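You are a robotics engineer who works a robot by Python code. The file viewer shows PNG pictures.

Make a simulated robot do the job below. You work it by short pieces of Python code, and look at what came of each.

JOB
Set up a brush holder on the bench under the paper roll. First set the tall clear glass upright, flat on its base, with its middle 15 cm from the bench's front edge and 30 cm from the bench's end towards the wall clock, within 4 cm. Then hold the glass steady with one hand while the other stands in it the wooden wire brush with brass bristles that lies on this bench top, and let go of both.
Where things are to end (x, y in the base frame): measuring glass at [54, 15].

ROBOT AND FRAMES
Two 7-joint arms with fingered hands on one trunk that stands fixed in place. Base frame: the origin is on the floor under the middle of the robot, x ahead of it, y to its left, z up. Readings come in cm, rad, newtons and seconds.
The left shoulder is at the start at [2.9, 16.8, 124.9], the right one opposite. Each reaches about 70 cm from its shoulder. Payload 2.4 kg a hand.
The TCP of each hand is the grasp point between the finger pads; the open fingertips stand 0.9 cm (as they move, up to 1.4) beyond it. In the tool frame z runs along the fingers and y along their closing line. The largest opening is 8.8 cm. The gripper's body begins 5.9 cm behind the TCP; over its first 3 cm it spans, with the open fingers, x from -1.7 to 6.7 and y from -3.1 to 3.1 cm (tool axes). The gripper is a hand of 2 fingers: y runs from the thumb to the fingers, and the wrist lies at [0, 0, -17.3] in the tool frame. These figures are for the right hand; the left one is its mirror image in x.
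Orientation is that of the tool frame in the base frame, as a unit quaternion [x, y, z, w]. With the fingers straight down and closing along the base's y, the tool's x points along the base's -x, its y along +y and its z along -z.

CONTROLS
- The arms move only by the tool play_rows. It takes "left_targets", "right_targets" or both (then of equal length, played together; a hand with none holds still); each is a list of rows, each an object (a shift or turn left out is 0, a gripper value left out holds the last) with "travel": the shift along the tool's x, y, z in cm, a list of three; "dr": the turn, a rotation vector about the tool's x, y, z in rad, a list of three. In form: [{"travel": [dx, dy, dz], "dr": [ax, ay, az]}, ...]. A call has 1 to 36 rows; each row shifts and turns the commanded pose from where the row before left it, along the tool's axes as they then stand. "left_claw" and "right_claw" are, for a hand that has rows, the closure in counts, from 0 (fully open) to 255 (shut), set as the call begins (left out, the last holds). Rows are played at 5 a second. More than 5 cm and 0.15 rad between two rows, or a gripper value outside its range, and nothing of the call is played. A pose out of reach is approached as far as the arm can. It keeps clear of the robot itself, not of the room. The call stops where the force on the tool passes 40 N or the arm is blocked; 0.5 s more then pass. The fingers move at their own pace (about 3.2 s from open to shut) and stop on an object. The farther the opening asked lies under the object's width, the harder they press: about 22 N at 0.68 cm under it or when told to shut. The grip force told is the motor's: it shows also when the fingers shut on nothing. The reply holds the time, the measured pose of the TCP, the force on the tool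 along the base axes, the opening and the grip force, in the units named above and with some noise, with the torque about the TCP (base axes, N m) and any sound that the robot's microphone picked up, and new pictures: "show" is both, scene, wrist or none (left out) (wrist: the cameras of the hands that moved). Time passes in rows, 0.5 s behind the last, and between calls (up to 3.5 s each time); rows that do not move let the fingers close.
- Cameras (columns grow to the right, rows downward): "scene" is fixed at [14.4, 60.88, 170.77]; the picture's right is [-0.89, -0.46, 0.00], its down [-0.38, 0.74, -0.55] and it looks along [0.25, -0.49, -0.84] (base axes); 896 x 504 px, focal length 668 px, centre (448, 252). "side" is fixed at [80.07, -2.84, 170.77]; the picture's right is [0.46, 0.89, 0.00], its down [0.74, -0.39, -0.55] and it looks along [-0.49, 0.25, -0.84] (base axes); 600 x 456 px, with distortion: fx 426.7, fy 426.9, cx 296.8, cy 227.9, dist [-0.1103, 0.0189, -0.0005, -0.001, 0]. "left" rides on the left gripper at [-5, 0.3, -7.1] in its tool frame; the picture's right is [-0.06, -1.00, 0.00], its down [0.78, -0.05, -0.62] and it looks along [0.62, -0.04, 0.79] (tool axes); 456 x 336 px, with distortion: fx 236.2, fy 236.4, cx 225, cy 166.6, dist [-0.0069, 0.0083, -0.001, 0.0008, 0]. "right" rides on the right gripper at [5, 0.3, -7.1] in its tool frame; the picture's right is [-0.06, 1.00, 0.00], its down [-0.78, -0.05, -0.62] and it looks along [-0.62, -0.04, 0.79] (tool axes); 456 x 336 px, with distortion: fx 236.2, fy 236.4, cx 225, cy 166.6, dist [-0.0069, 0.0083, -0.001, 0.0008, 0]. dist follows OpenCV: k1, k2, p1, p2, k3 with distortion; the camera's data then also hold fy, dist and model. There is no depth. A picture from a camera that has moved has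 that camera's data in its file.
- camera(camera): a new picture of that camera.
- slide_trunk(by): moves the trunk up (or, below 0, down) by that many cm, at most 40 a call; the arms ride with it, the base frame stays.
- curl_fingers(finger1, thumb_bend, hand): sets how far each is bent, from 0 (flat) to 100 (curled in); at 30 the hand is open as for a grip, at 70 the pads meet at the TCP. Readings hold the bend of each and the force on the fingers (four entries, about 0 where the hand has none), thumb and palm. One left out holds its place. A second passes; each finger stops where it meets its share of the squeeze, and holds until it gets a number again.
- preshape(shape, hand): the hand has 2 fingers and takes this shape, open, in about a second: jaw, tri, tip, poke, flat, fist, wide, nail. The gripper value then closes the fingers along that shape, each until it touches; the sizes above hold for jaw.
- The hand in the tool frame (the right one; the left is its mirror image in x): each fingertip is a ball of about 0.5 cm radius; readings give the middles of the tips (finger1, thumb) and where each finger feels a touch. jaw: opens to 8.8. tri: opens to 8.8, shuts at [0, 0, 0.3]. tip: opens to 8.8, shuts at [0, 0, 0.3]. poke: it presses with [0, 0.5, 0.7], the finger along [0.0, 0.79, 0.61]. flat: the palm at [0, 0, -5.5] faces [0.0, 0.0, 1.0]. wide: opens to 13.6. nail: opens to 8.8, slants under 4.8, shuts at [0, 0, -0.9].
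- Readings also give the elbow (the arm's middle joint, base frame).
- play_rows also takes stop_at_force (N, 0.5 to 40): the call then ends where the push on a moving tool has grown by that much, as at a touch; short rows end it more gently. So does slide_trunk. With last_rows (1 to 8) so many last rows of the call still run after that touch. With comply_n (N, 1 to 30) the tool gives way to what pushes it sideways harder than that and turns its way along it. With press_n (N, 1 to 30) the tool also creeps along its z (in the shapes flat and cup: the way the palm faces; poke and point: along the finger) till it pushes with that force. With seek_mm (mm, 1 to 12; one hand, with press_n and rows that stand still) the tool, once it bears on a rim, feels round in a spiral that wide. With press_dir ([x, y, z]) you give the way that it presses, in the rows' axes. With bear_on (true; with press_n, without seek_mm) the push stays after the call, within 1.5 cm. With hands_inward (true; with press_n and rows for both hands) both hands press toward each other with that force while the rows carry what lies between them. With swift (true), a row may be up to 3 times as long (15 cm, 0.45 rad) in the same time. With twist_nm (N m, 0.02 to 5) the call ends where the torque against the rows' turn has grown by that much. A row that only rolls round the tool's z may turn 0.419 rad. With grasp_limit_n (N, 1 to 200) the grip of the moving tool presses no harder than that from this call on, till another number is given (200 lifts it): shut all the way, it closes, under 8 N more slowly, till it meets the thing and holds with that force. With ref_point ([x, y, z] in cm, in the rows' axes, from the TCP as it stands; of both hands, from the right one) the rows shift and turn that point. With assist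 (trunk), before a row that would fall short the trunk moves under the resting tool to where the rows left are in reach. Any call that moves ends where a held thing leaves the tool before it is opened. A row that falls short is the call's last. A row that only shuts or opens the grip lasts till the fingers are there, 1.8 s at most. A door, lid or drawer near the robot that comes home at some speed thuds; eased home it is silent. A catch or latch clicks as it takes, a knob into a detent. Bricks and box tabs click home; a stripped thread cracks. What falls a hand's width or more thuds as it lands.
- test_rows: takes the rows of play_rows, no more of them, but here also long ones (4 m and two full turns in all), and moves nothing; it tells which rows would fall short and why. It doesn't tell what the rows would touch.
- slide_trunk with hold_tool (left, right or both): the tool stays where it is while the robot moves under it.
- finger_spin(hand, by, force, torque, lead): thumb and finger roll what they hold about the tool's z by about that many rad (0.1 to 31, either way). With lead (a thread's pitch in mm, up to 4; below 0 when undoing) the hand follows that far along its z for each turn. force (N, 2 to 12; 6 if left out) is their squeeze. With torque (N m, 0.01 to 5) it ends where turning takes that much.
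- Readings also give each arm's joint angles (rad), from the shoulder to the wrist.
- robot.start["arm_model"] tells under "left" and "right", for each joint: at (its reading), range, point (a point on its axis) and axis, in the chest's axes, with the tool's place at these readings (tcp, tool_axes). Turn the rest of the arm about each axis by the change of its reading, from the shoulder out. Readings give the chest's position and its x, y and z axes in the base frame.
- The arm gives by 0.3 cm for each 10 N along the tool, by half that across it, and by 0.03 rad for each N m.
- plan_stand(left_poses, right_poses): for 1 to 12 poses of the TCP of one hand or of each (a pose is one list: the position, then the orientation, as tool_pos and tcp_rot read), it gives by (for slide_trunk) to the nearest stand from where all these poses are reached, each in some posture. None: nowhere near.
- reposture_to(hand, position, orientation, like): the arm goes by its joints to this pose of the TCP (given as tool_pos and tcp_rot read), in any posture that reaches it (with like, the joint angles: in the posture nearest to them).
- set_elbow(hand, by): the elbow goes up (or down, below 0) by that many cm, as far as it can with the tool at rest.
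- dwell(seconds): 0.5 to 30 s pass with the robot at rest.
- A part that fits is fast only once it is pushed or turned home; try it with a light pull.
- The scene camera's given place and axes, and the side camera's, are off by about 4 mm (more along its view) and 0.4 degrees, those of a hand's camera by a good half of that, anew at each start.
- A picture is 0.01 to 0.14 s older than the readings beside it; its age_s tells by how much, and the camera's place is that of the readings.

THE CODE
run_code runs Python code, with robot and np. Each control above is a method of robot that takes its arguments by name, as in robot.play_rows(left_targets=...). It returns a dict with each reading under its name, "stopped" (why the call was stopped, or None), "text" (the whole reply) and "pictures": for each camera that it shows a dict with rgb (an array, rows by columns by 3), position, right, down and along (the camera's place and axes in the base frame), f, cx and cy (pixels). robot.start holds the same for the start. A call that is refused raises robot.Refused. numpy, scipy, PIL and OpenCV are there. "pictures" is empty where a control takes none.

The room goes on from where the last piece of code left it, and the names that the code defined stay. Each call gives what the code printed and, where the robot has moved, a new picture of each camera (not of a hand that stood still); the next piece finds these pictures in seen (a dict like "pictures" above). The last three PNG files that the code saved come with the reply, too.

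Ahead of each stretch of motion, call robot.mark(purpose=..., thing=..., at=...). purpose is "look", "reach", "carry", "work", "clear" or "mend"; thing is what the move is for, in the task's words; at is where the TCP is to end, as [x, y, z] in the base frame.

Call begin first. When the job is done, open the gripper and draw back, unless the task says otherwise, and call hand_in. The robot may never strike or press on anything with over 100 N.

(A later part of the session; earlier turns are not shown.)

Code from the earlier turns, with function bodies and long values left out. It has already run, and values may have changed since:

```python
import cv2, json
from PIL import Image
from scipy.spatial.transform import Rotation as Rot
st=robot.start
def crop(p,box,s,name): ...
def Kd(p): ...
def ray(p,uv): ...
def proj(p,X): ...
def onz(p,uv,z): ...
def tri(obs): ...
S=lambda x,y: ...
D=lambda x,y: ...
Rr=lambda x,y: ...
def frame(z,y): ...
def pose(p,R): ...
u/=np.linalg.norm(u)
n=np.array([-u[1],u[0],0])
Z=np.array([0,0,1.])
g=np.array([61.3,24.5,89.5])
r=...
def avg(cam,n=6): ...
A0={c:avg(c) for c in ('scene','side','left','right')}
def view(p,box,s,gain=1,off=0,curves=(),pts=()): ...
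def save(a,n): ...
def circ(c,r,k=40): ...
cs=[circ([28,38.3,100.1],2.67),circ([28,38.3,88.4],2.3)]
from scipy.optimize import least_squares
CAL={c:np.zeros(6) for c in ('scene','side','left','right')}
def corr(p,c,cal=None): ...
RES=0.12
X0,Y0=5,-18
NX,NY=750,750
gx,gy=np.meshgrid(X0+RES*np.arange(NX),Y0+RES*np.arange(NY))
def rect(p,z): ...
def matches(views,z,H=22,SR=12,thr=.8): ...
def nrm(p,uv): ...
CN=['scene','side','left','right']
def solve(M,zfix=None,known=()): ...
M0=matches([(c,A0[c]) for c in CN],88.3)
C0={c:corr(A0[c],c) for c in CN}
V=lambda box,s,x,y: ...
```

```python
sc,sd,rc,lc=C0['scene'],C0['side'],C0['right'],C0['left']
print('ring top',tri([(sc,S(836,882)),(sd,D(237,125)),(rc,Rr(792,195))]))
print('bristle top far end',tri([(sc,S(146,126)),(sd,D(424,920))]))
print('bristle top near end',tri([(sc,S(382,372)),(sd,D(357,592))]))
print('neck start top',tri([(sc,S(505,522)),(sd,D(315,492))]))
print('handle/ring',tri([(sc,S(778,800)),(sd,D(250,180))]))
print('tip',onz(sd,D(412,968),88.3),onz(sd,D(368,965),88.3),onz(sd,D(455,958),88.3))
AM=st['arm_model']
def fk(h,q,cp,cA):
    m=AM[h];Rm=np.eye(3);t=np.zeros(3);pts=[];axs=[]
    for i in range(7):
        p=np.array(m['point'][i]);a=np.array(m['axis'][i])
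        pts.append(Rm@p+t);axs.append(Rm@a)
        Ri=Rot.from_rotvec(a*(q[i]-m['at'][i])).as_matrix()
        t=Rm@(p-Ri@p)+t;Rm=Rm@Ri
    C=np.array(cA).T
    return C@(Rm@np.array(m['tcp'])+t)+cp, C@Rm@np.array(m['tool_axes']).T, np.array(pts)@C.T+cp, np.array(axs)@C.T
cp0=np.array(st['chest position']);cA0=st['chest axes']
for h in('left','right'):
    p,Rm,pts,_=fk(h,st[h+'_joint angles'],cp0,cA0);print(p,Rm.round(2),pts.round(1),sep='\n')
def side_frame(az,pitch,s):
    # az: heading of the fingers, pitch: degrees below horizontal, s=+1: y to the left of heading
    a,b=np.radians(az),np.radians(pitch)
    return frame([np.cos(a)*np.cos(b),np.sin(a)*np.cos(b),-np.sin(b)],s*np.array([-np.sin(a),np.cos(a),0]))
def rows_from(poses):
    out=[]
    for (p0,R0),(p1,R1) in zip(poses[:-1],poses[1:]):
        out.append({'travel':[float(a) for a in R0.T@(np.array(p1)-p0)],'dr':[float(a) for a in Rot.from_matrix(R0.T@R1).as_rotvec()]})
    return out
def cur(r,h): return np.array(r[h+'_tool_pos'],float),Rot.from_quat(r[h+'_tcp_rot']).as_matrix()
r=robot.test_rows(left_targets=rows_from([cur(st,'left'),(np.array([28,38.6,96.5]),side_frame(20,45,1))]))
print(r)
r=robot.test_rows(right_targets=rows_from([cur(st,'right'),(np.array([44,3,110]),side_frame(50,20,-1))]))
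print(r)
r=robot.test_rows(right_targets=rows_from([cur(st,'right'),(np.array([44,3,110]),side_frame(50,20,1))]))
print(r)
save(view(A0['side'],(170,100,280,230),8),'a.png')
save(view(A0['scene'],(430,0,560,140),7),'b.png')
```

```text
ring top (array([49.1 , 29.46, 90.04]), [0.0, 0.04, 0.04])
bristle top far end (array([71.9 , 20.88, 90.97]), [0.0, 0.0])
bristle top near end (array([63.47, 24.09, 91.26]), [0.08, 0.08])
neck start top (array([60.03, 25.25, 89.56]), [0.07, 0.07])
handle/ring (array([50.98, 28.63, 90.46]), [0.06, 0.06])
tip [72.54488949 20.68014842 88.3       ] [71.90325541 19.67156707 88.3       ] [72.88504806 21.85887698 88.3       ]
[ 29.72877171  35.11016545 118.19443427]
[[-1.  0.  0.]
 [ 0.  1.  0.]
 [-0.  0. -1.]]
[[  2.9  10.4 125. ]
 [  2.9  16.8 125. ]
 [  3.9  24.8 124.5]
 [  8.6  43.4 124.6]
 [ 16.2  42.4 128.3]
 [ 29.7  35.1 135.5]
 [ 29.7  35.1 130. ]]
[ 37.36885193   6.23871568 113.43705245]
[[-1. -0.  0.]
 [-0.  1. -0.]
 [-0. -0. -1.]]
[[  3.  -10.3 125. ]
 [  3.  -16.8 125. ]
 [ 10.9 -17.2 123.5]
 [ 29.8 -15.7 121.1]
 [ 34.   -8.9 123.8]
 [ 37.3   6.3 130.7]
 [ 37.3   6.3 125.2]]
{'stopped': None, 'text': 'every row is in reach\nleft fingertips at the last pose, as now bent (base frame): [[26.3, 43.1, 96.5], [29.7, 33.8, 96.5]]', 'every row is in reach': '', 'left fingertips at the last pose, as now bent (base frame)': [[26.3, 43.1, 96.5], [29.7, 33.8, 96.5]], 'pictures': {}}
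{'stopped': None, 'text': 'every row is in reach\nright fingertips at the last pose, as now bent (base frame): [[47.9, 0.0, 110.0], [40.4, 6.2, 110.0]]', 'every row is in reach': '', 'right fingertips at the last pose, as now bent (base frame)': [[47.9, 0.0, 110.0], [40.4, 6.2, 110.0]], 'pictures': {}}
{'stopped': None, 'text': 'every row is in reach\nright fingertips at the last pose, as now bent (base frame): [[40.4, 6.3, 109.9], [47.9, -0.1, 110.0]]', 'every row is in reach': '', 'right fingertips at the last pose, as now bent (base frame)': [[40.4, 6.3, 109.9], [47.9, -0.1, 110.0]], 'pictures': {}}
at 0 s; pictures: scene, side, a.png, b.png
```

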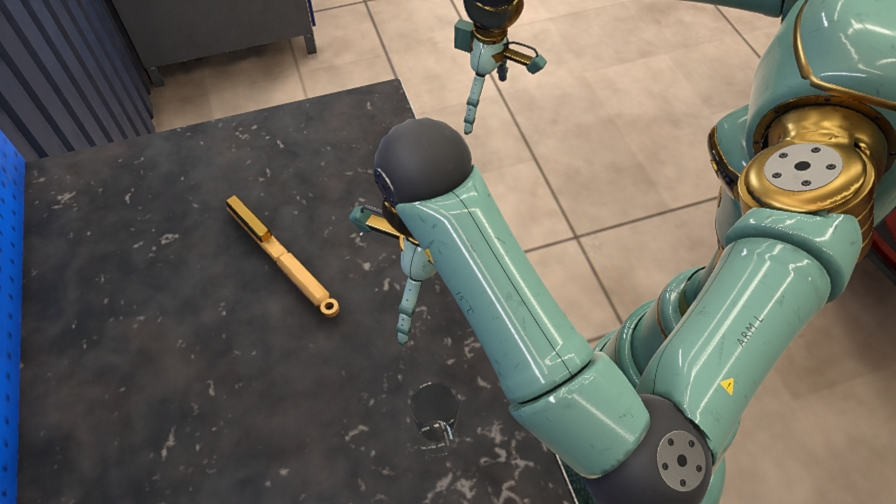

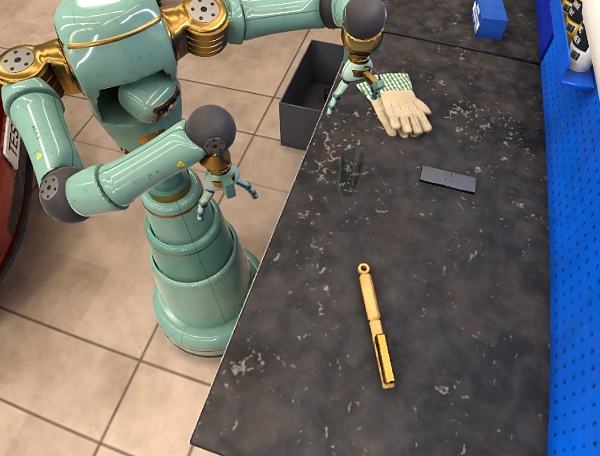

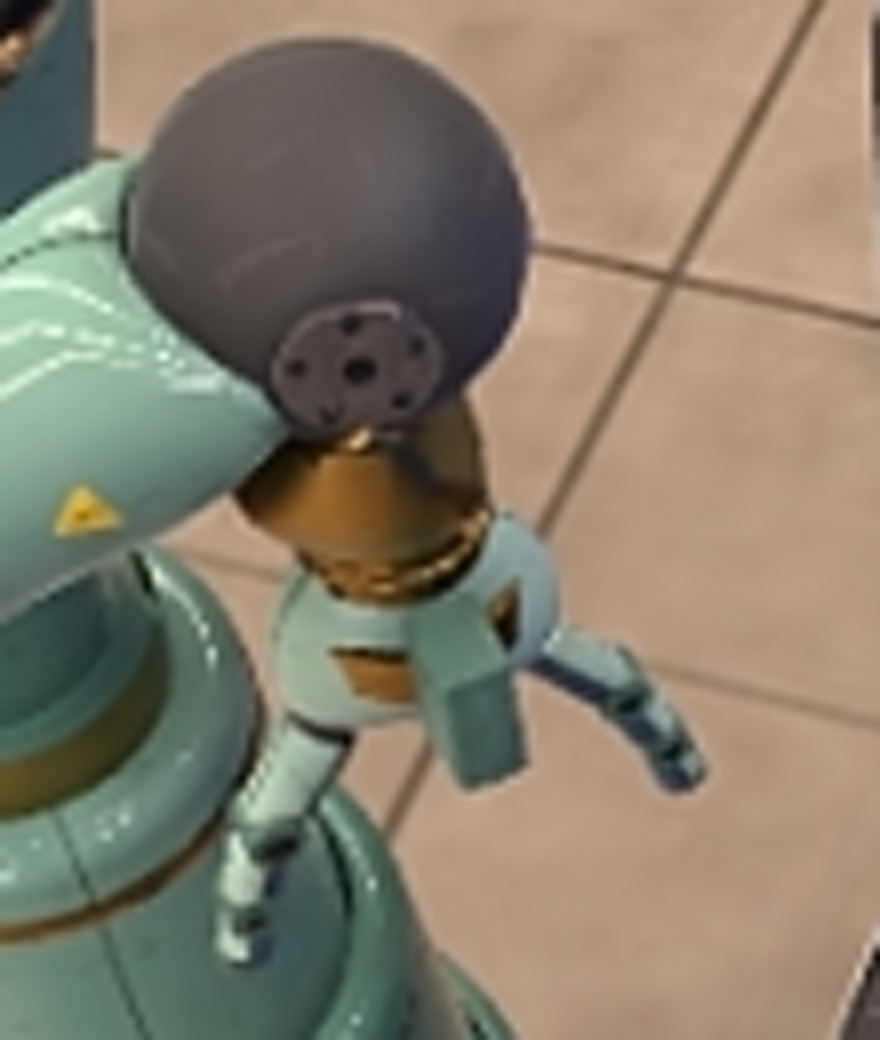

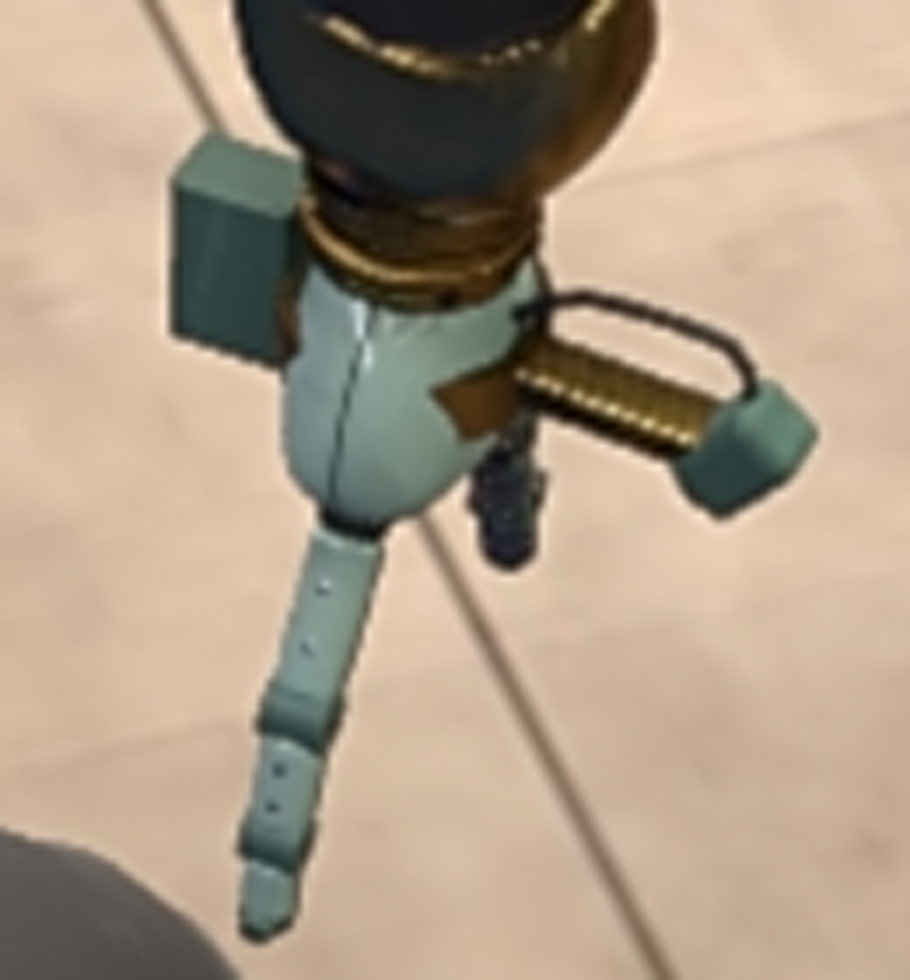

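```python
ring=np.array([49.1,29.46,0]);tipb=np.array([72.54,20.68,0]);u=(tipb-ring)/np.linalg.norm(tipb-ring);n=np.array([-u[1],u[0],0])
hb=np.degrees(np.arctan2(u[1],u[0]));print(hb)
for nm,a,b,z in [('bristle top',S(118,148),S(175,104),91),('bristle base',S(362,432),S(432,392),89.45),('neck',S(462,545),S(545,500),89.55)]:
    print(nm,(onz(sc,a,z)-ring)@n,(onz(sc,b,z)-ring)@n,(onz(sc,b,z)-ring)@u)
G0=np.array([28,38.6,97.]);G1=np.array([53.8,15.2,97.])
gb=ring+u*8.8+[0,0,89.6];print(gb)
Lp=[(G0,side_frame(15,50,1)),(G0+[0,0,6],side_frame(15,50,1)),(G1+[0,0,6],side_frame(-20,50,1)),(G1,side_frame(-20,50,1)),(G1+[-4,1.5,7],side_frame(-20,50,1)),
    (gb+[-3,1,7],side_frame(hb,58,1)),(gb,side_frame(hb,58,1)),(gb+[0,0,10],side_frame(hb,58,1)),(np.array([53.8,15.2,119]),side_frame(-50,32,-1)),(np.array([53.8,15.2,105]),side_frame(-50,32,-1))]
Rh=side_frame(45,30,1)
Rp=[(np.array([53.8,15.2,95])-9*Rh[:,2],Rh),(np.array([53.8,15.2,95]),Rh)]
print(robot.plan_stand(left_poses=[pose(*a) for a in Lp],right_poses=[pose(*a) for a in Rp])['text'])
print(robot.test_rows(left_targets=rows_from([cur(st,'left')]+Lp))['text'])
print(robot.test_rows(right_targets=rows_from([cur(st,'right')]+Rp))['text'])
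```

```text
-20.534612215995864
bristle top 0.7403111869749873 -0.811902819812891 24.425685073234032
bristle base 0.7127534755372328 -0.9471428127916317 15.50407528644888
neck 0.80197929046375 -1.0992347220518666 11.574436000865303
[57.34085204 26.37319621 89.6       ]
by: -20.0
left hand would fall short: row 9, 10 (row 9: joint 5, 7 at its end (1 is at the shoulder); short by 5.1 cm and 0.628 rad; another posture of the arm reaches the last pose; with assist the robot looks for a place from which the rows are in reach)
left fingertips at the last pose, as now bent (base frame): [[50.0, 11.6, 105.0], [57.6, 18.0, 105.0]]
every row is in reach
right fingertips at the last pose, as now bent (base frame): [[50.5, 18.7, 94.9], [57.4, 11.7, 94.9]]
at 0 s; pictures: scene, side
```

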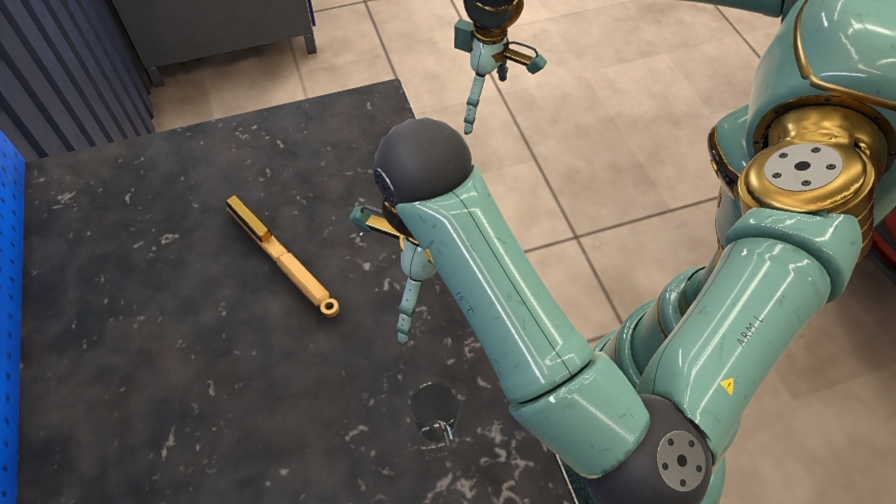

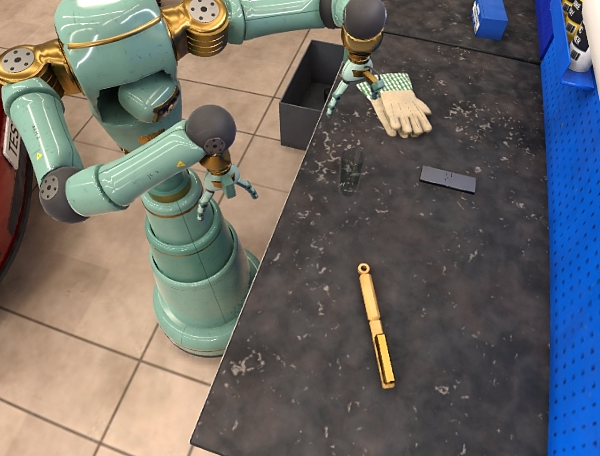

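```python
from scipy.interpolate import PchipInterpolator, CubicSpline
from scipy.spatial.transform import Slerp, RotationSpline
def path(wps,v=2.4,w=0.11,N=None,ease=True):
    Ps=np.array([a[0] for a in wps],float);Rs=Rot.from_matrix([a[1] for a in wps])
    seg=np.maximum(np.maximum(np.linalg.norm(np.diff(Ps,axis=0),axis=1)/v,(Rs[:-1].inv()*Rs[1:]).magnitude()/w),1e-3)
    T=np.r_[0,np.cumsum(seg)]
    if N is None: N=max(2,int(np.ceil(T[-1]*(1.25 if ease else 1))))
    vel=np.ones(N)
    if ease:
        x=(np.arange(N)+.5)/N;vel=np.minimum(1,np.minimum(x,1-x)/.25+.15)
    s=np.r_[0,np.cumsum(vel)];s=np.clip(s/s[-1]*T[-1],0,T[-1])
    return list(zip(PchipInterpolator(T,Ps)(s),Slerp(T,Rs)(s).as_matrix()))
last=st
def rep(r,hs=('left','right')):
    global last;last=r
    print('t',r['time_s'],'stopped:',r['stopped'],'chest',r['chest position'])
    for h in hs:
        print(h,*[f"{k}={r.get(h+'_'+k)}" for k in('tool_pos','tcp_rot','ft_force','ft_torque','opening','grasp_force','finger forces','fingertips','joint angles','elbow')],sep='\n  ')
    for k in r:
        if k not in st: print(' *',k,r[k])
Rg0=side_frame(15,50,1)
pre=G0+np.array([-3.2,-0.9,5.5])
robot.mark(purpose='reach',thing='tall clear glass',at=G0.tolist())
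r=robot.slide_trunk(by=-9);rep(r)
rows=rows_from(path([cur(last,'left'),(pre,Rg0)]))
t=robot.test_rows(left_targets=rows)['text'];print(len(rows),t)
Lp2=Lp[:8]+[(np.array([55,20,114]),side_frame(-22,45,1)@Rot.from_rotvec([0,0,np.pi/2]).as_matrix()),(np.array([53.8,15.2,120]),side_frame(-25,32,-1)),(np.array([53.8,15.2,105]),side_frame(-25,32,-1))]
print(robot.test_rows(left_targets=rows_from([cur(last,'left'),(pre,Rg0)]+Lp2))['text'])
if t.startswith('every'):
    rep(robot.play_rows(left_targets=rows,left_claw=0),['left'])
```

```text
t 1.7 stopped: None chest [2.08, 0.13, 116.1]
left
  tool_pos=[30.02, 35.22, 108.96]
  tcp_rot=[-0.001, 1.0, -0.001, 0.0]
  ft_force=[-0.6, 0.0, 0.8]
  ft_torque=[-0.02, 0.0, -0.01]
  opening=8.79
  grasp_force=0.1
  finger forces=[0.0, 0.0, 0.0, 0.1, 0.0, 0.0]
  fingertips=[[-0.05, 4.88, 0.29], [0.04, -4.96, 0.27]]
  joint angles=[1.087, 1.459, -0.567, 1.963, 1.696, -2.011, 2.075]
  elbow=[8.66, 43.42, 115.64]
right
  tool_pos=[37.61, 6.4, 104.25]
  tcp_rot=[-0.001, 1.0, -0.001, -0.001]
  ft_force=[-0.3, 0.4, 0.1]
  ft_torque=[0.0, 0.04, -0.02]
  opening=8.79
  grasp_force=0.0
  finger forces=[0.0, 0.0, 0.0, 0.1, 0.0, 0.0]
  fingertips=[[0.0, 4.84, 0.41], [-0.03, -5.02, 0.24]]
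  joint angles=[1.436, 0.051, -1.1, 1.545, 1.33, -2.016, -0.183]
  elbow=[30.35, -15.82, 111.61]
9 left hand would fall short: row 9 (row 9: joint 4 at its end (1 is at the shoulder); short by 0.3 cm and 0.017 rad; the last pose is in reach with the trunk moved by 5.0 cm; with assist the robot looks for a place from which the rows are in reach)
left fingertips at the last pose, as now bent (base frame): [[23.6, 42.5, 102.3], [26.2, 32.9, 102.3]]
left hand would fall short: row 1 (row 1: joint 4 at its end (1 is at the shoulder); short by 0.7 cm and 0.052 rad; another posture of the arm reaches the last pose; with assist the robot looks for a place from which the rows are in reach)
left fingertips at the last pose, as now bent (base frame): [[51.8, 10.6, 104.8], [56.0, 19.5, 104.9]]
at 2 s; pictures: scene, right, left, side
```

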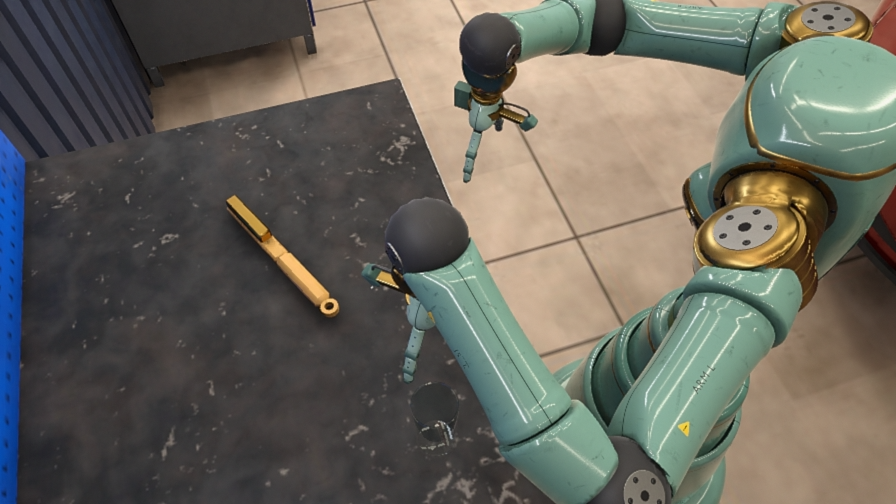

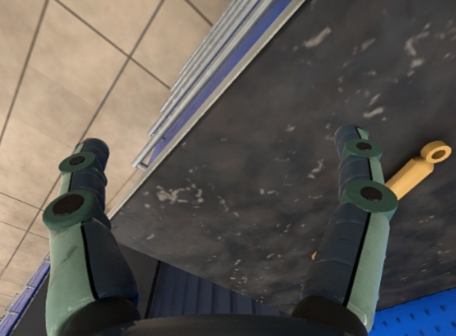

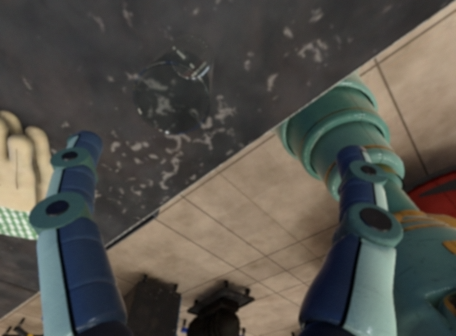

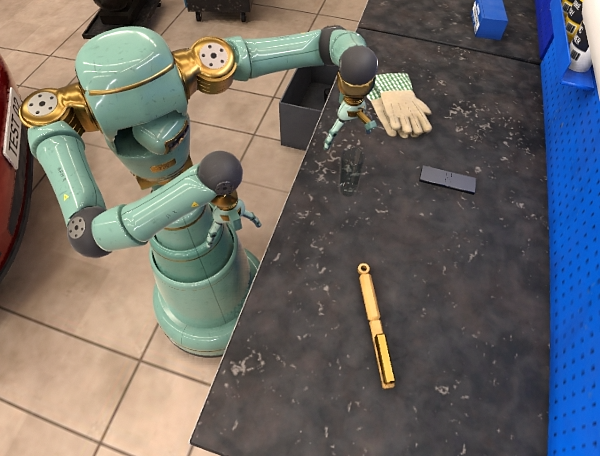

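```python
A1={c:avg(c,4) for c in CN}
M1=matches([(c,A1[c]) for c in CN]+[('left',A0['left']),('right',A0['right'])],88.0)
zb=solve(M0+M1)
C0={c:corr(A0[c],c) for c in CN}
gt,e=tri([(C0['scene'],V((390,370),9,400,308)),(C0['side'],V((320,135),13,428,280)),(C0['left'],V((140,5),8,388,474))]);print(gt,e)
gb0,e=tri([(C0['scene'],V((390,370),9,410,615)),(C0['side'],V((320,135),13,368,705)),(C0['left'],V((140,5),8,467,295))]);print(gb0,e)
save(view(corr(A1['left'],'left'),(115,20,245,155),7,3,25,[circ(gt,2.65,60),circ(gb0,2.2,60)]),'a.png')
Rg0=side_frame(-10,50,1)
pre=G0+np.array([-1,0.2,5])
print(robot.test_rows(left_targets=rows_from([cur(last,'left'),(pre,Rg0),(G0,Rg0),(G0+[0,0,6],Rg0)]+Lp2[2:]))['text'])
```

```text
scene side 128; scene left 1; scene right 37; scene left 1; scene right 46; side left 18; side right 49; side left 24; side right 60; left right 0; left left 23; left right 0; right left 0; right right 59; left right 0; 
z 87.93905202294287 +- 0.1347475134782925 med err 0.02880086588373805
scene [-0.2097  0.3315 -0.2638 -0.0033  0.0006  0.0041]
side [-7.140e-02  1.152e-01 -4.804e-01 -1.000e-04  1.700e-03  6.000e-04]
left [ 0.1951 -0.0422  0.2463 -0.0075  0.     -0.0039]
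right [ 0.1077  0.0627 -0.3137  0.0015 -0.0006 -0.0007]
[27.87 38.64 99.93] [0.06, 0.06, 0.11]
[27.83 38.74 88.16] [0.03, 0.05, 0.07]
every row is in reach
left fingertips at the last pose, as now bent (base frame): [[51.8, 10.6, 104.8], [56.0, 19.6, 104.9]]
at 2 s; pictures: scene, side, a.png
```

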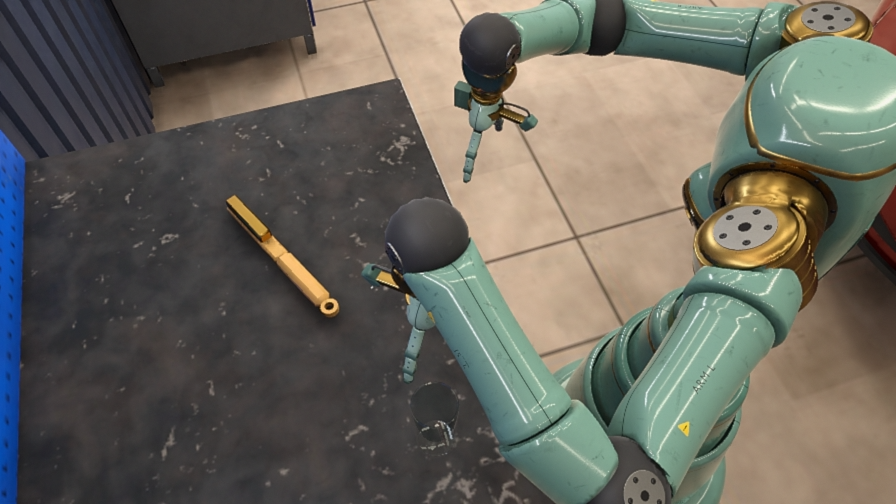

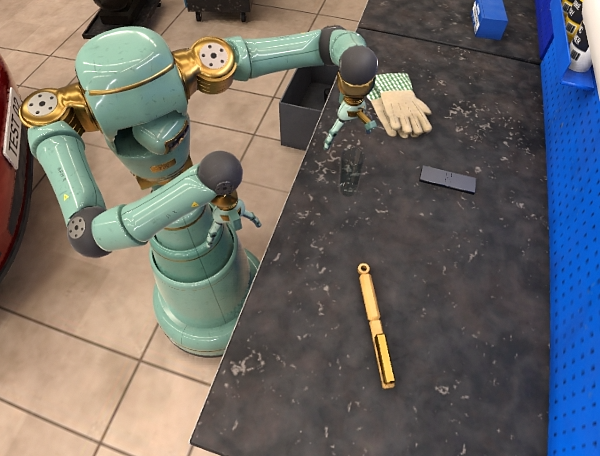

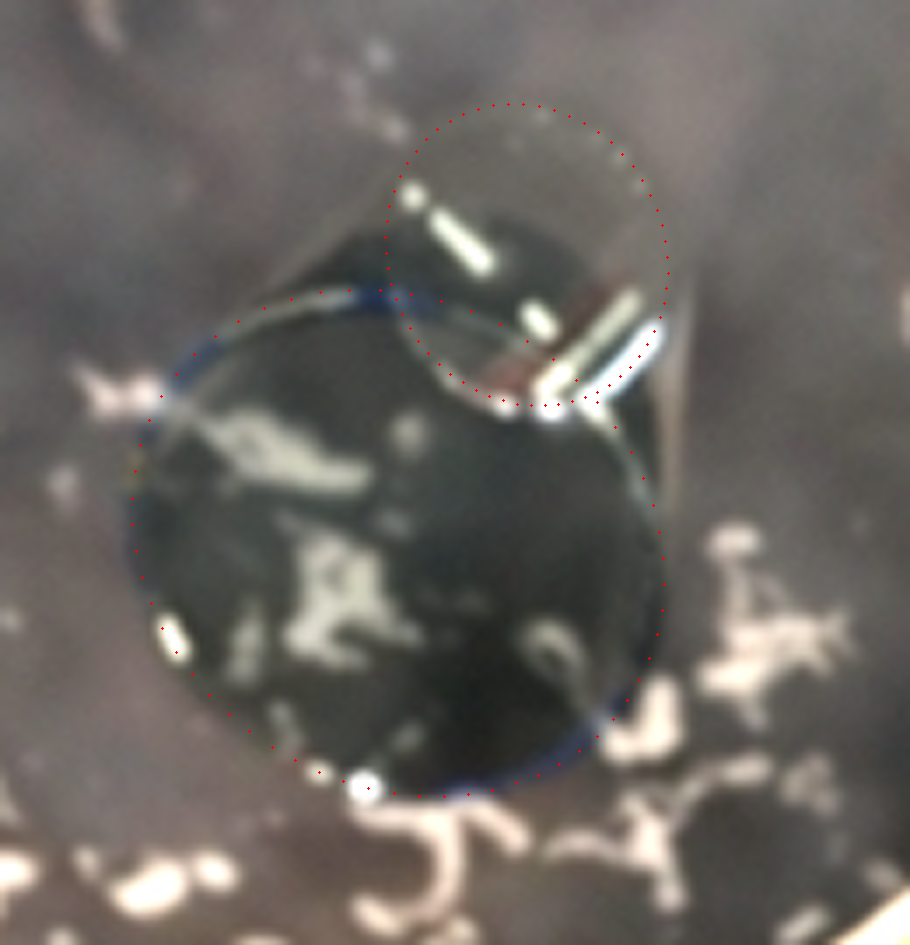

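```python
G0=np.array([27.87,38.68,97.])
pre=G0+np.array([-0.3,0.05,4.5])
robot.mark(purpose='reach',thing='tall clear glass',at=G0.tolist())
rows=rows_from(path([cur(last,'left'),(pre,side_frame(-10,53,1)),(G0,Rg0)],v=1.6))
t=robot.test_rows(left_targets=rows)['text'];print(len(rows),t)
if t.startswith('every'):
    rep(robot.play_rows(left_targets=rows,left_claw=0),['left'])
    p=corr(avg('left',3),'left')
    save(view(p,(0,0,456,336),2,2,15,[circ(gt,2.7,80),circ(gb0,2.2,60)]),'a.png')
```

```text
12 every row is in reach
left fingertips at the last pose, as now bent (base frame): [[28.8, 43.5, 96.8], [27.1, 33.7, 96.8]]
t 5.2 stopped: None chest [1.98, 0.22, 115.98]
left
  tool_pos=[27.68, 38.59, 96.92]
  tcp_rot=[0.084, 0.937, -0.03, 0.338]
  ft_force=[-0.4, 0.0, 0.2]
  ft_torque=[0.03, 0.03, 0.0]
  opening=8.79
  grasp_force=0.1
  finger forces=[0.0, 0.1, 0.0, 0.1, 0.0, 0.1]
  fingertips=[[-0.05, 4.88, 0.29], [0.04, -4.96, 0.27]]
  joint angles=[1.115, 2.096, -1.501, 2.253, 1.522, -0.414, 1.573]
  elbow=[-6.03, 41.8, 121.36]
 * left joints allow a turn about the tool's z of [4.538, -1.396]
at 5 s; pictures: scene, left, side, a.png
```

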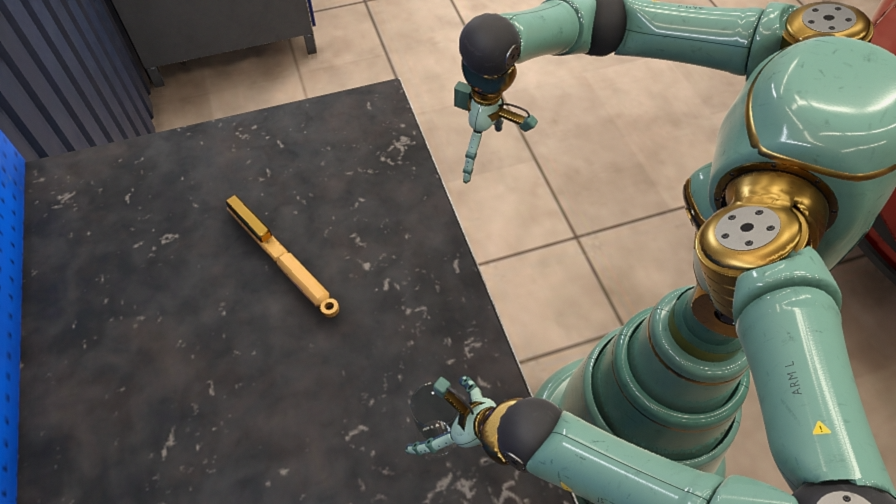

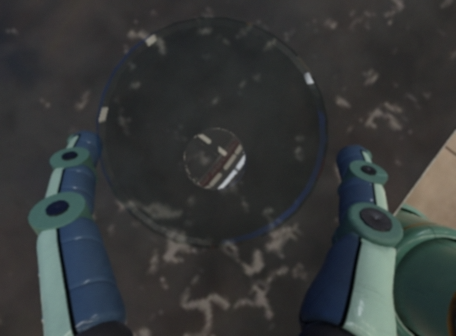

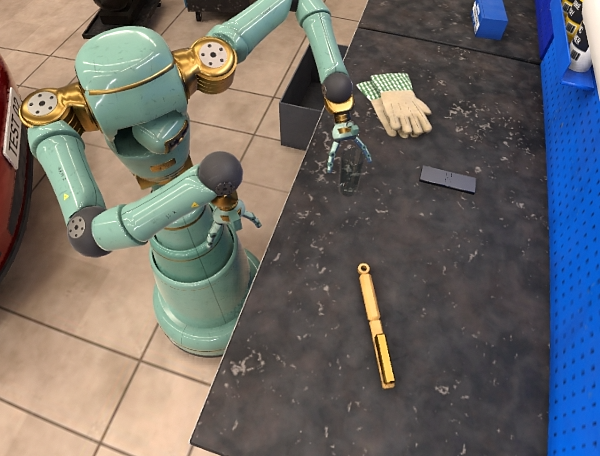

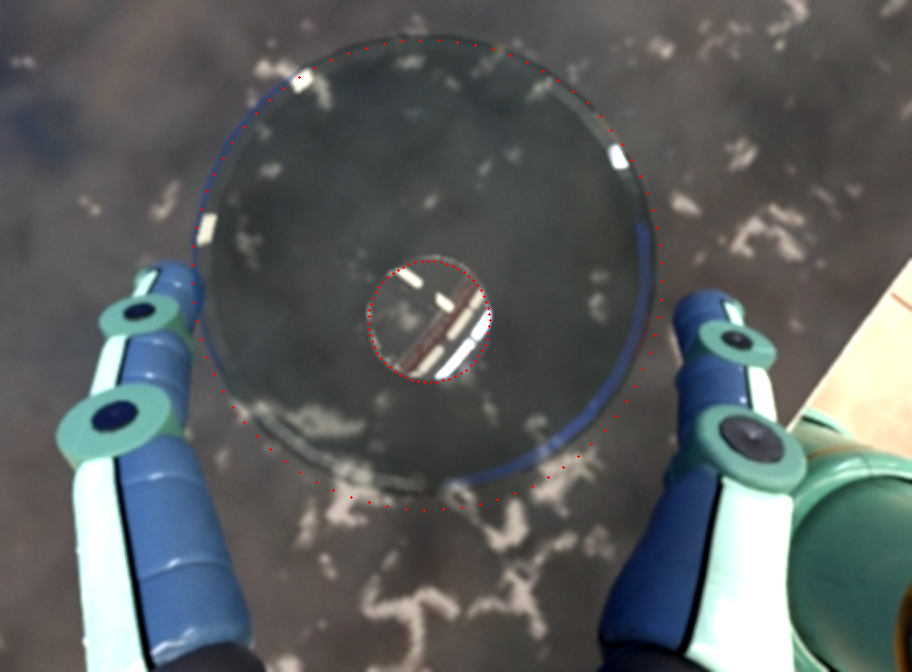

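```python
Lglass0=avg('left',3)
still=lambda k:[{'travel':[0,0,0]} for _ in range(k)]
robot.mark(purpose='reach',thing='tall clear glass',at=G0.tolist())
rep(robot.play_rows(left_targets=still(2),left_claw=255,grasp_limit_n=10),['left'])
```

```text
t 8.4 stopped: None chest [1.98, 0.23, 115.98]
left
  tool_pos=[27.68, 38.58, 96.87]
  tcp_rot=[0.084, 0.937, -0.03, 0.338]
  ft_force=[0.6, 0.5, -0.4]
  ft_torque=[0.02, 0.01, 0.03]
  opening=4.18
  grasp_force=10.2
  finger forces=[10.3, 0.1, 0.0, 0.0, 10.0, 0.1]
  fingertips=[[0.04, 2.11, 0.32], [0.0, -3.61, 0.39]]
  joint angles=[1.114, 2.094, -1.503, 2.253, 1.52, -0.412, 1.574]
  elbow=[-6.03, 41.8, 121.36]
 * left_mean force [0.1, 0.21, -0.1]
 * left_touch [[-0.01, 1.98, 0.41], [-0.06, -3.27, 0.31]]
 * right_mean force [0.2, 0.06, -0.01]
 * left joints allow a turn about the tool's z of [4.538, -1.396]
at 8 s; pictures: scene, left, side
```

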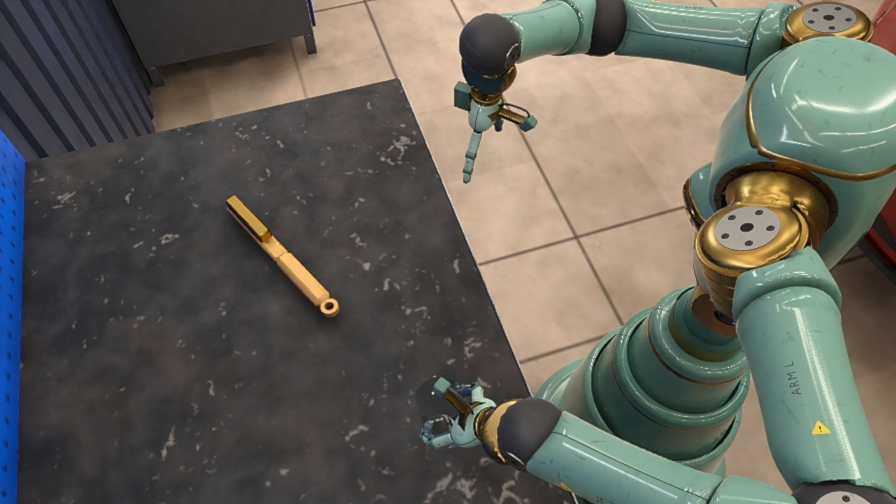

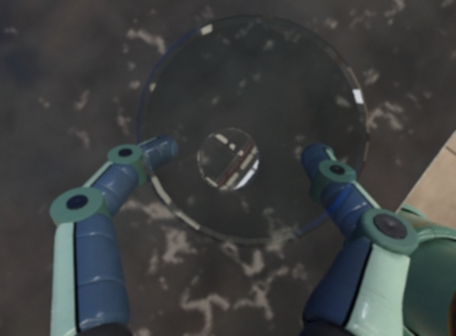

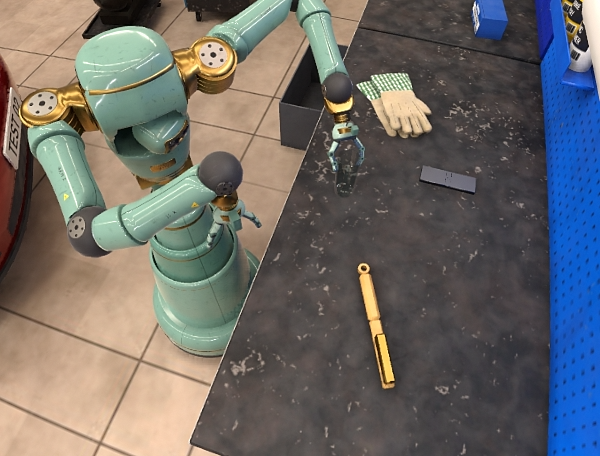

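```python
Lg1=corr(avg('left',4),'left')
def fitcirc(p,uvs,r):
    def f(c): return [np.linalg.norm(onz(p,uv,c[2])[:2]-c[:2])-r for uv in uvs]
    c0=onz(p,np.mean(uvs,0),p['position'][2]-6)
    s=least_squares(f,c0);return s.x.round(2),s.fun.round(2)
print(fitcirc(Lg1,[(136,130),(369,128),(252,15),(252,244)],2.7))
print(fitcirc(Lg1,[(197.5,158),(260,158),(229,127),(229,190)],2.2))
p=corr(Lglass0,'left')
print(fitcirc(p,[(97,130),(328,130),(212,17),(212,247)],2.7))
print(fitcirc(p,[(183.5,158),(246,158),(215,127.5),(215,190.5)],2.2))
save(view(Lg1,(0,0,456,336),2,2,15),'a.png')
save(view(avg('side',4),(300,100,400,210),9,2,15),'b.png')
```

```text
(array([27.92, 37.64, 99.9 ]), array([ 0.03,  0.03, -0.03, -0.03]))
(array([27.8 , 37.63, 88.84]), array([-0.01, -0.01,  0.01,  0.01]))
(array([28.01, 38.64, 99.82]), array([ 0.,  0., -0., -0.]))
(array([27.9 , 38.69, 88.78]), array([-0.01, -0.01,  0.01,  0.01]))
at 8 s; pictures: a.png, b.png
```

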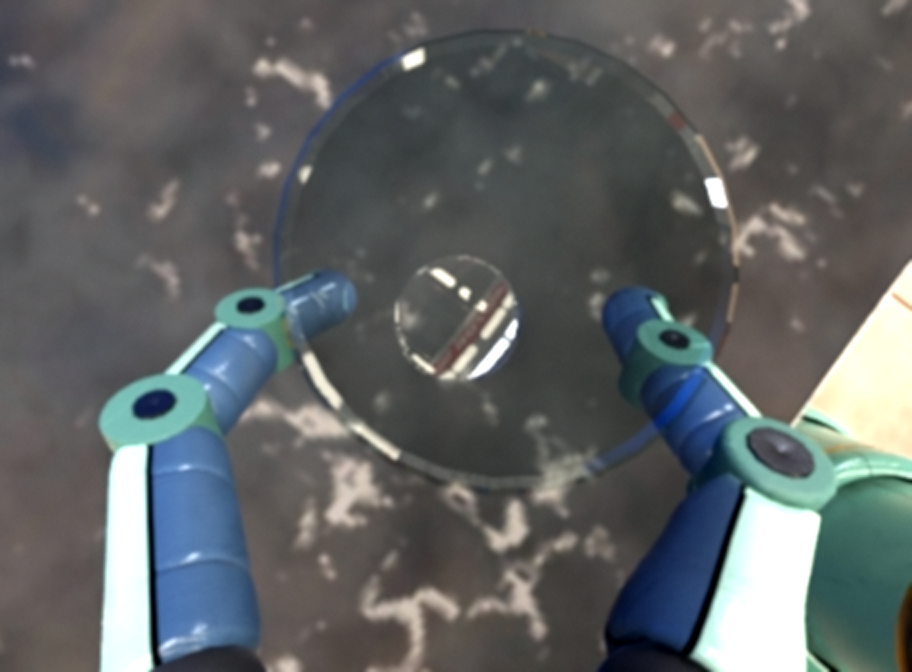

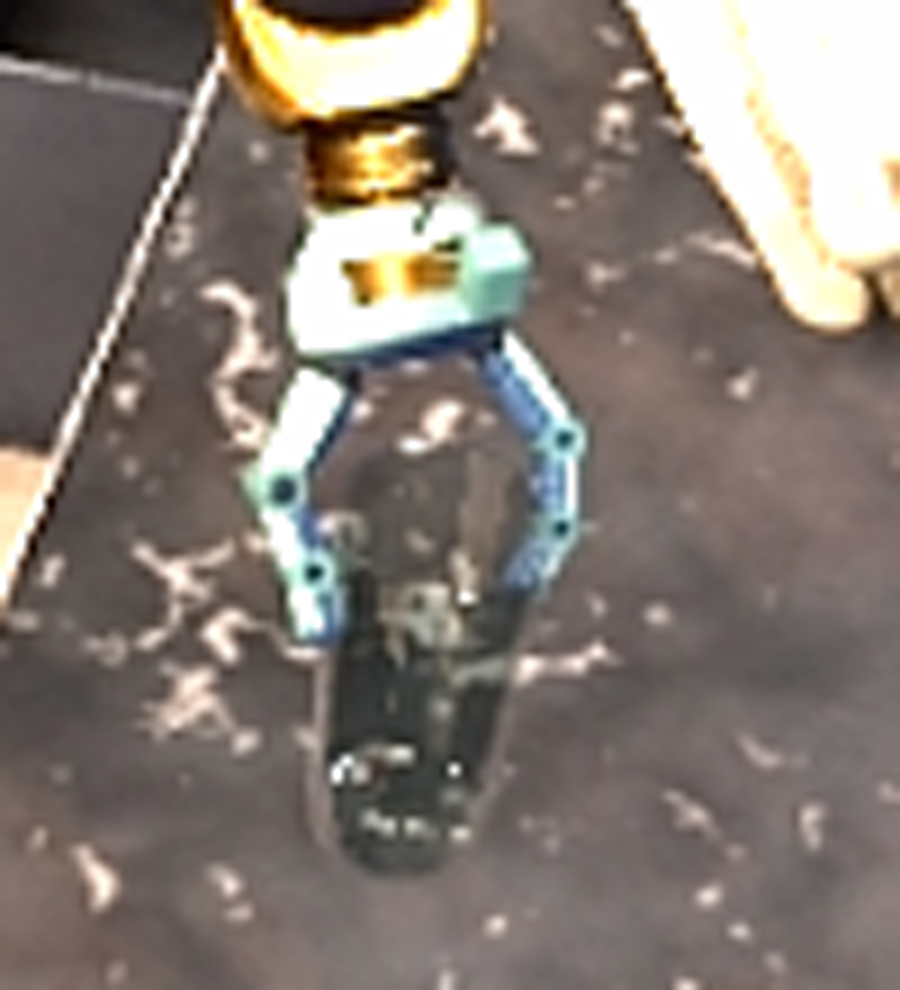

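```python
p0,R0=cur(last,'left')
off=R0.T@(np.array([27.86,37.63,p0[2]])-p0)
Rg1=Rot.from_euler('z',-10,degrees=True).as_matrix()@R0
GT=np.array([53.9,15.2])
G1=np.r_[GT,p0[2]]-Rg1@off;print(off,G1)
robot.mark(purpose='carry',thing='tall clear glass',at=G1.tolist())
wp=[(p0,R0),(p0+[.6,-.5,3],R0),((p0+G1)/2+[0,0,6],Rot.from_euler('z',-5,degrees=True).as_matrix()@R0),(G1+[-.8,.7,3.6],Rg1),(G1+[0,0,1.2],Rg1)]
rows=rows_from(path(wp,v=2.2))
t=robot.test_rows(left_targets=rows)['text'];print(len(rows),t)
if t.startswith('every'):
    rep(robot.play_rows(left_targets=rows),['left'])
```

```text
[-0.26659657 -0.90290628  0.22042351] [53.88770037 16.16682404 96.87      ]
23 every row is in reach
left fingertips at the last pose, as now bent (base frame): [[54.9, 18.2, 98.2], [53.0, 12.9, 98.2]]
t 9.5 stopped: stopped in row 4 (left hand): the held thing left the tool; the commanded pose is now the measured one chest [1.99, 0.22, 115.94]
left
  tool_pos=[28.46, 37.88, 100.27]
  tcp_rot=[0.085, 0.937, -0.031, 0.338]
  ft_force=[0.2, -0.1, -0.3]
  ft_torque=[0.02, 0.02, -0.01]
  opening=1.06
  grasp_force=0.1
  finger forces=[0.0, 0.1, 0.0, 0.0, 0.1, 0.0]
  fingertips=[[-0.06, 0.08, -0.05], [0.04, -1.26, 0.14]]
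  joint angles=[1.159, 2.114, -1.381, 2.283, 1.597, -0.548, 1.587]
  elbow=[-6.23, 41.34, 121.76]
 * left joints allow a turn about the tool's z of [4.538, -1.396]
 * stopped in row 4 (left hand) the held thing left the tool; the commanded pose is now the measured one
at 10 s; pictures: scene, left, side
```

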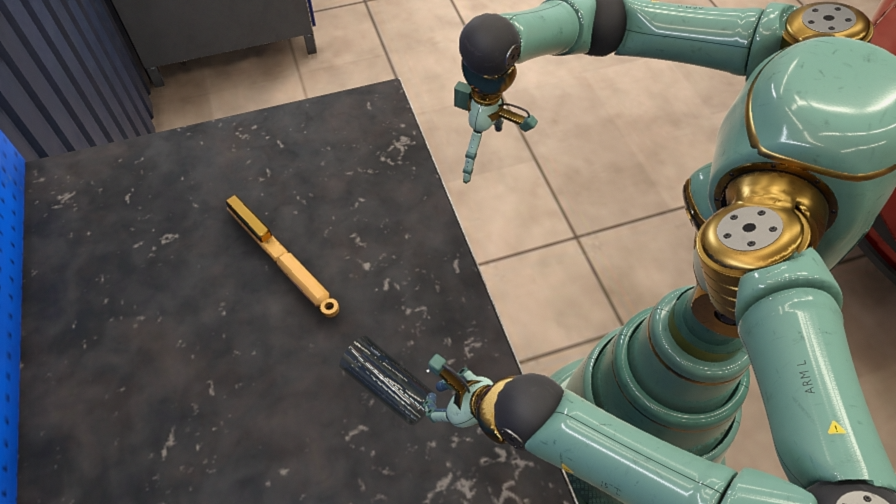

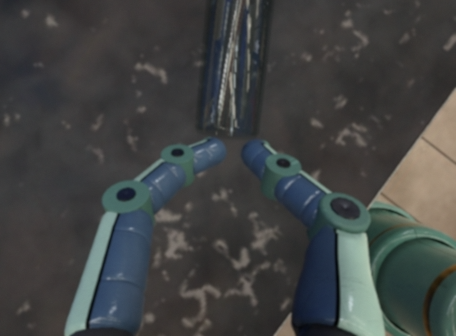

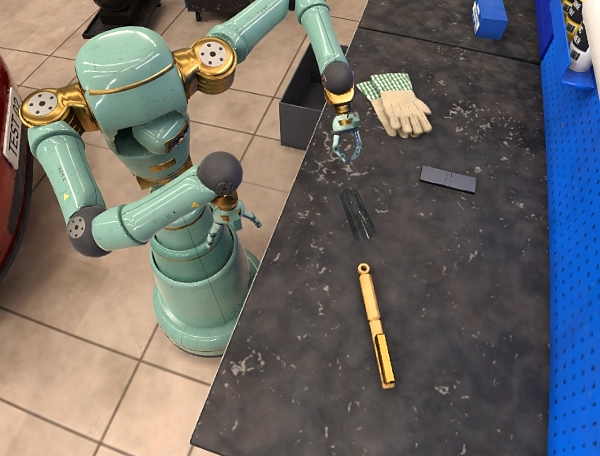

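```python
print(last['text'])
A2={c:avg(c,4) for c in ('scene','side','left')}
C2={c:corr(A2[c],c) for c in A2}
save(view(C2['scene'],(300,290,500,470),5,2,15),'a.png')
save(view(C2['side'],(300,160,410,280),8,2,15),'b.png')
save(view(C2['left'],(0,0,456,336),2,2,15),'c.png')
```

```text
time_s: 9.5
left_tool_pos: [28.46, 37.88, 100.27]
left_tcp_rot: [0.085, 0.937, -0.031, 0.338]
left_ft_force: [0.2, -0.1, -0.3]
left_ft_torque: [0.02, 0.02, -0.01]
left_opening: 1.06
left_grasp_force: 0.1
left_shape: jaw
left_bend: [73.0, 61.0]
left_finger forces: [0.0, 0.1, 0.0, 0.0, 0.1, 0.0]
left_fingertips: [[-0.06, 0.08, -0.05], [0.04, -1.26, 0.14]]
left_joint angles: [1.159, 2.114, -1.381, 2.283, 1.597, -0.548, 1.587]
left_elbow: [-6.23, 41.34, 121.76]
right_tool_pos: [37.6, 6.39, 104.17]
right_tcp_rot: [-0.001, 1.0, -0.001, -0.001]
right_ft_force: [-0.7, -0.9, 0.7]
right_ft_torque: [0.01, 0.02, 0.02]
right_opening: 8.79
right_grasp_force: 0.1
right_shape: jaw
right_bend: [30.0, 30.0]
right_finger forces: [0.1, 0.0, 0.0, 0.1, 0.1, 0.0]
right_fingertips: [[0.0, 4.84, 0.41], [-0.03, -5.02, 0.24]]
right_joint angles: [1.436, 0.051, -1.101, 1.538, 1.328, -2.012, -0.188]
right_elbow: [30.35, -15.82, 111.61]
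left joints allow a turn about the tool's z of: [4.538, -1.396]
trunk travel left (down, up): [-38.8, 46.2]
chest position: [1.99, 0.22, 115.94]
chest axes: [[0.9975, -0.0001, -0.0709], [0.0, 1.0, -0.0018], [0.0709, 0.0018, 0.9975]]
stopped in row 4 (left hand): the held thing left the tool; the commanded pose is now the measured one
at 10 s; pictures: a.png, b.png, c.png
```

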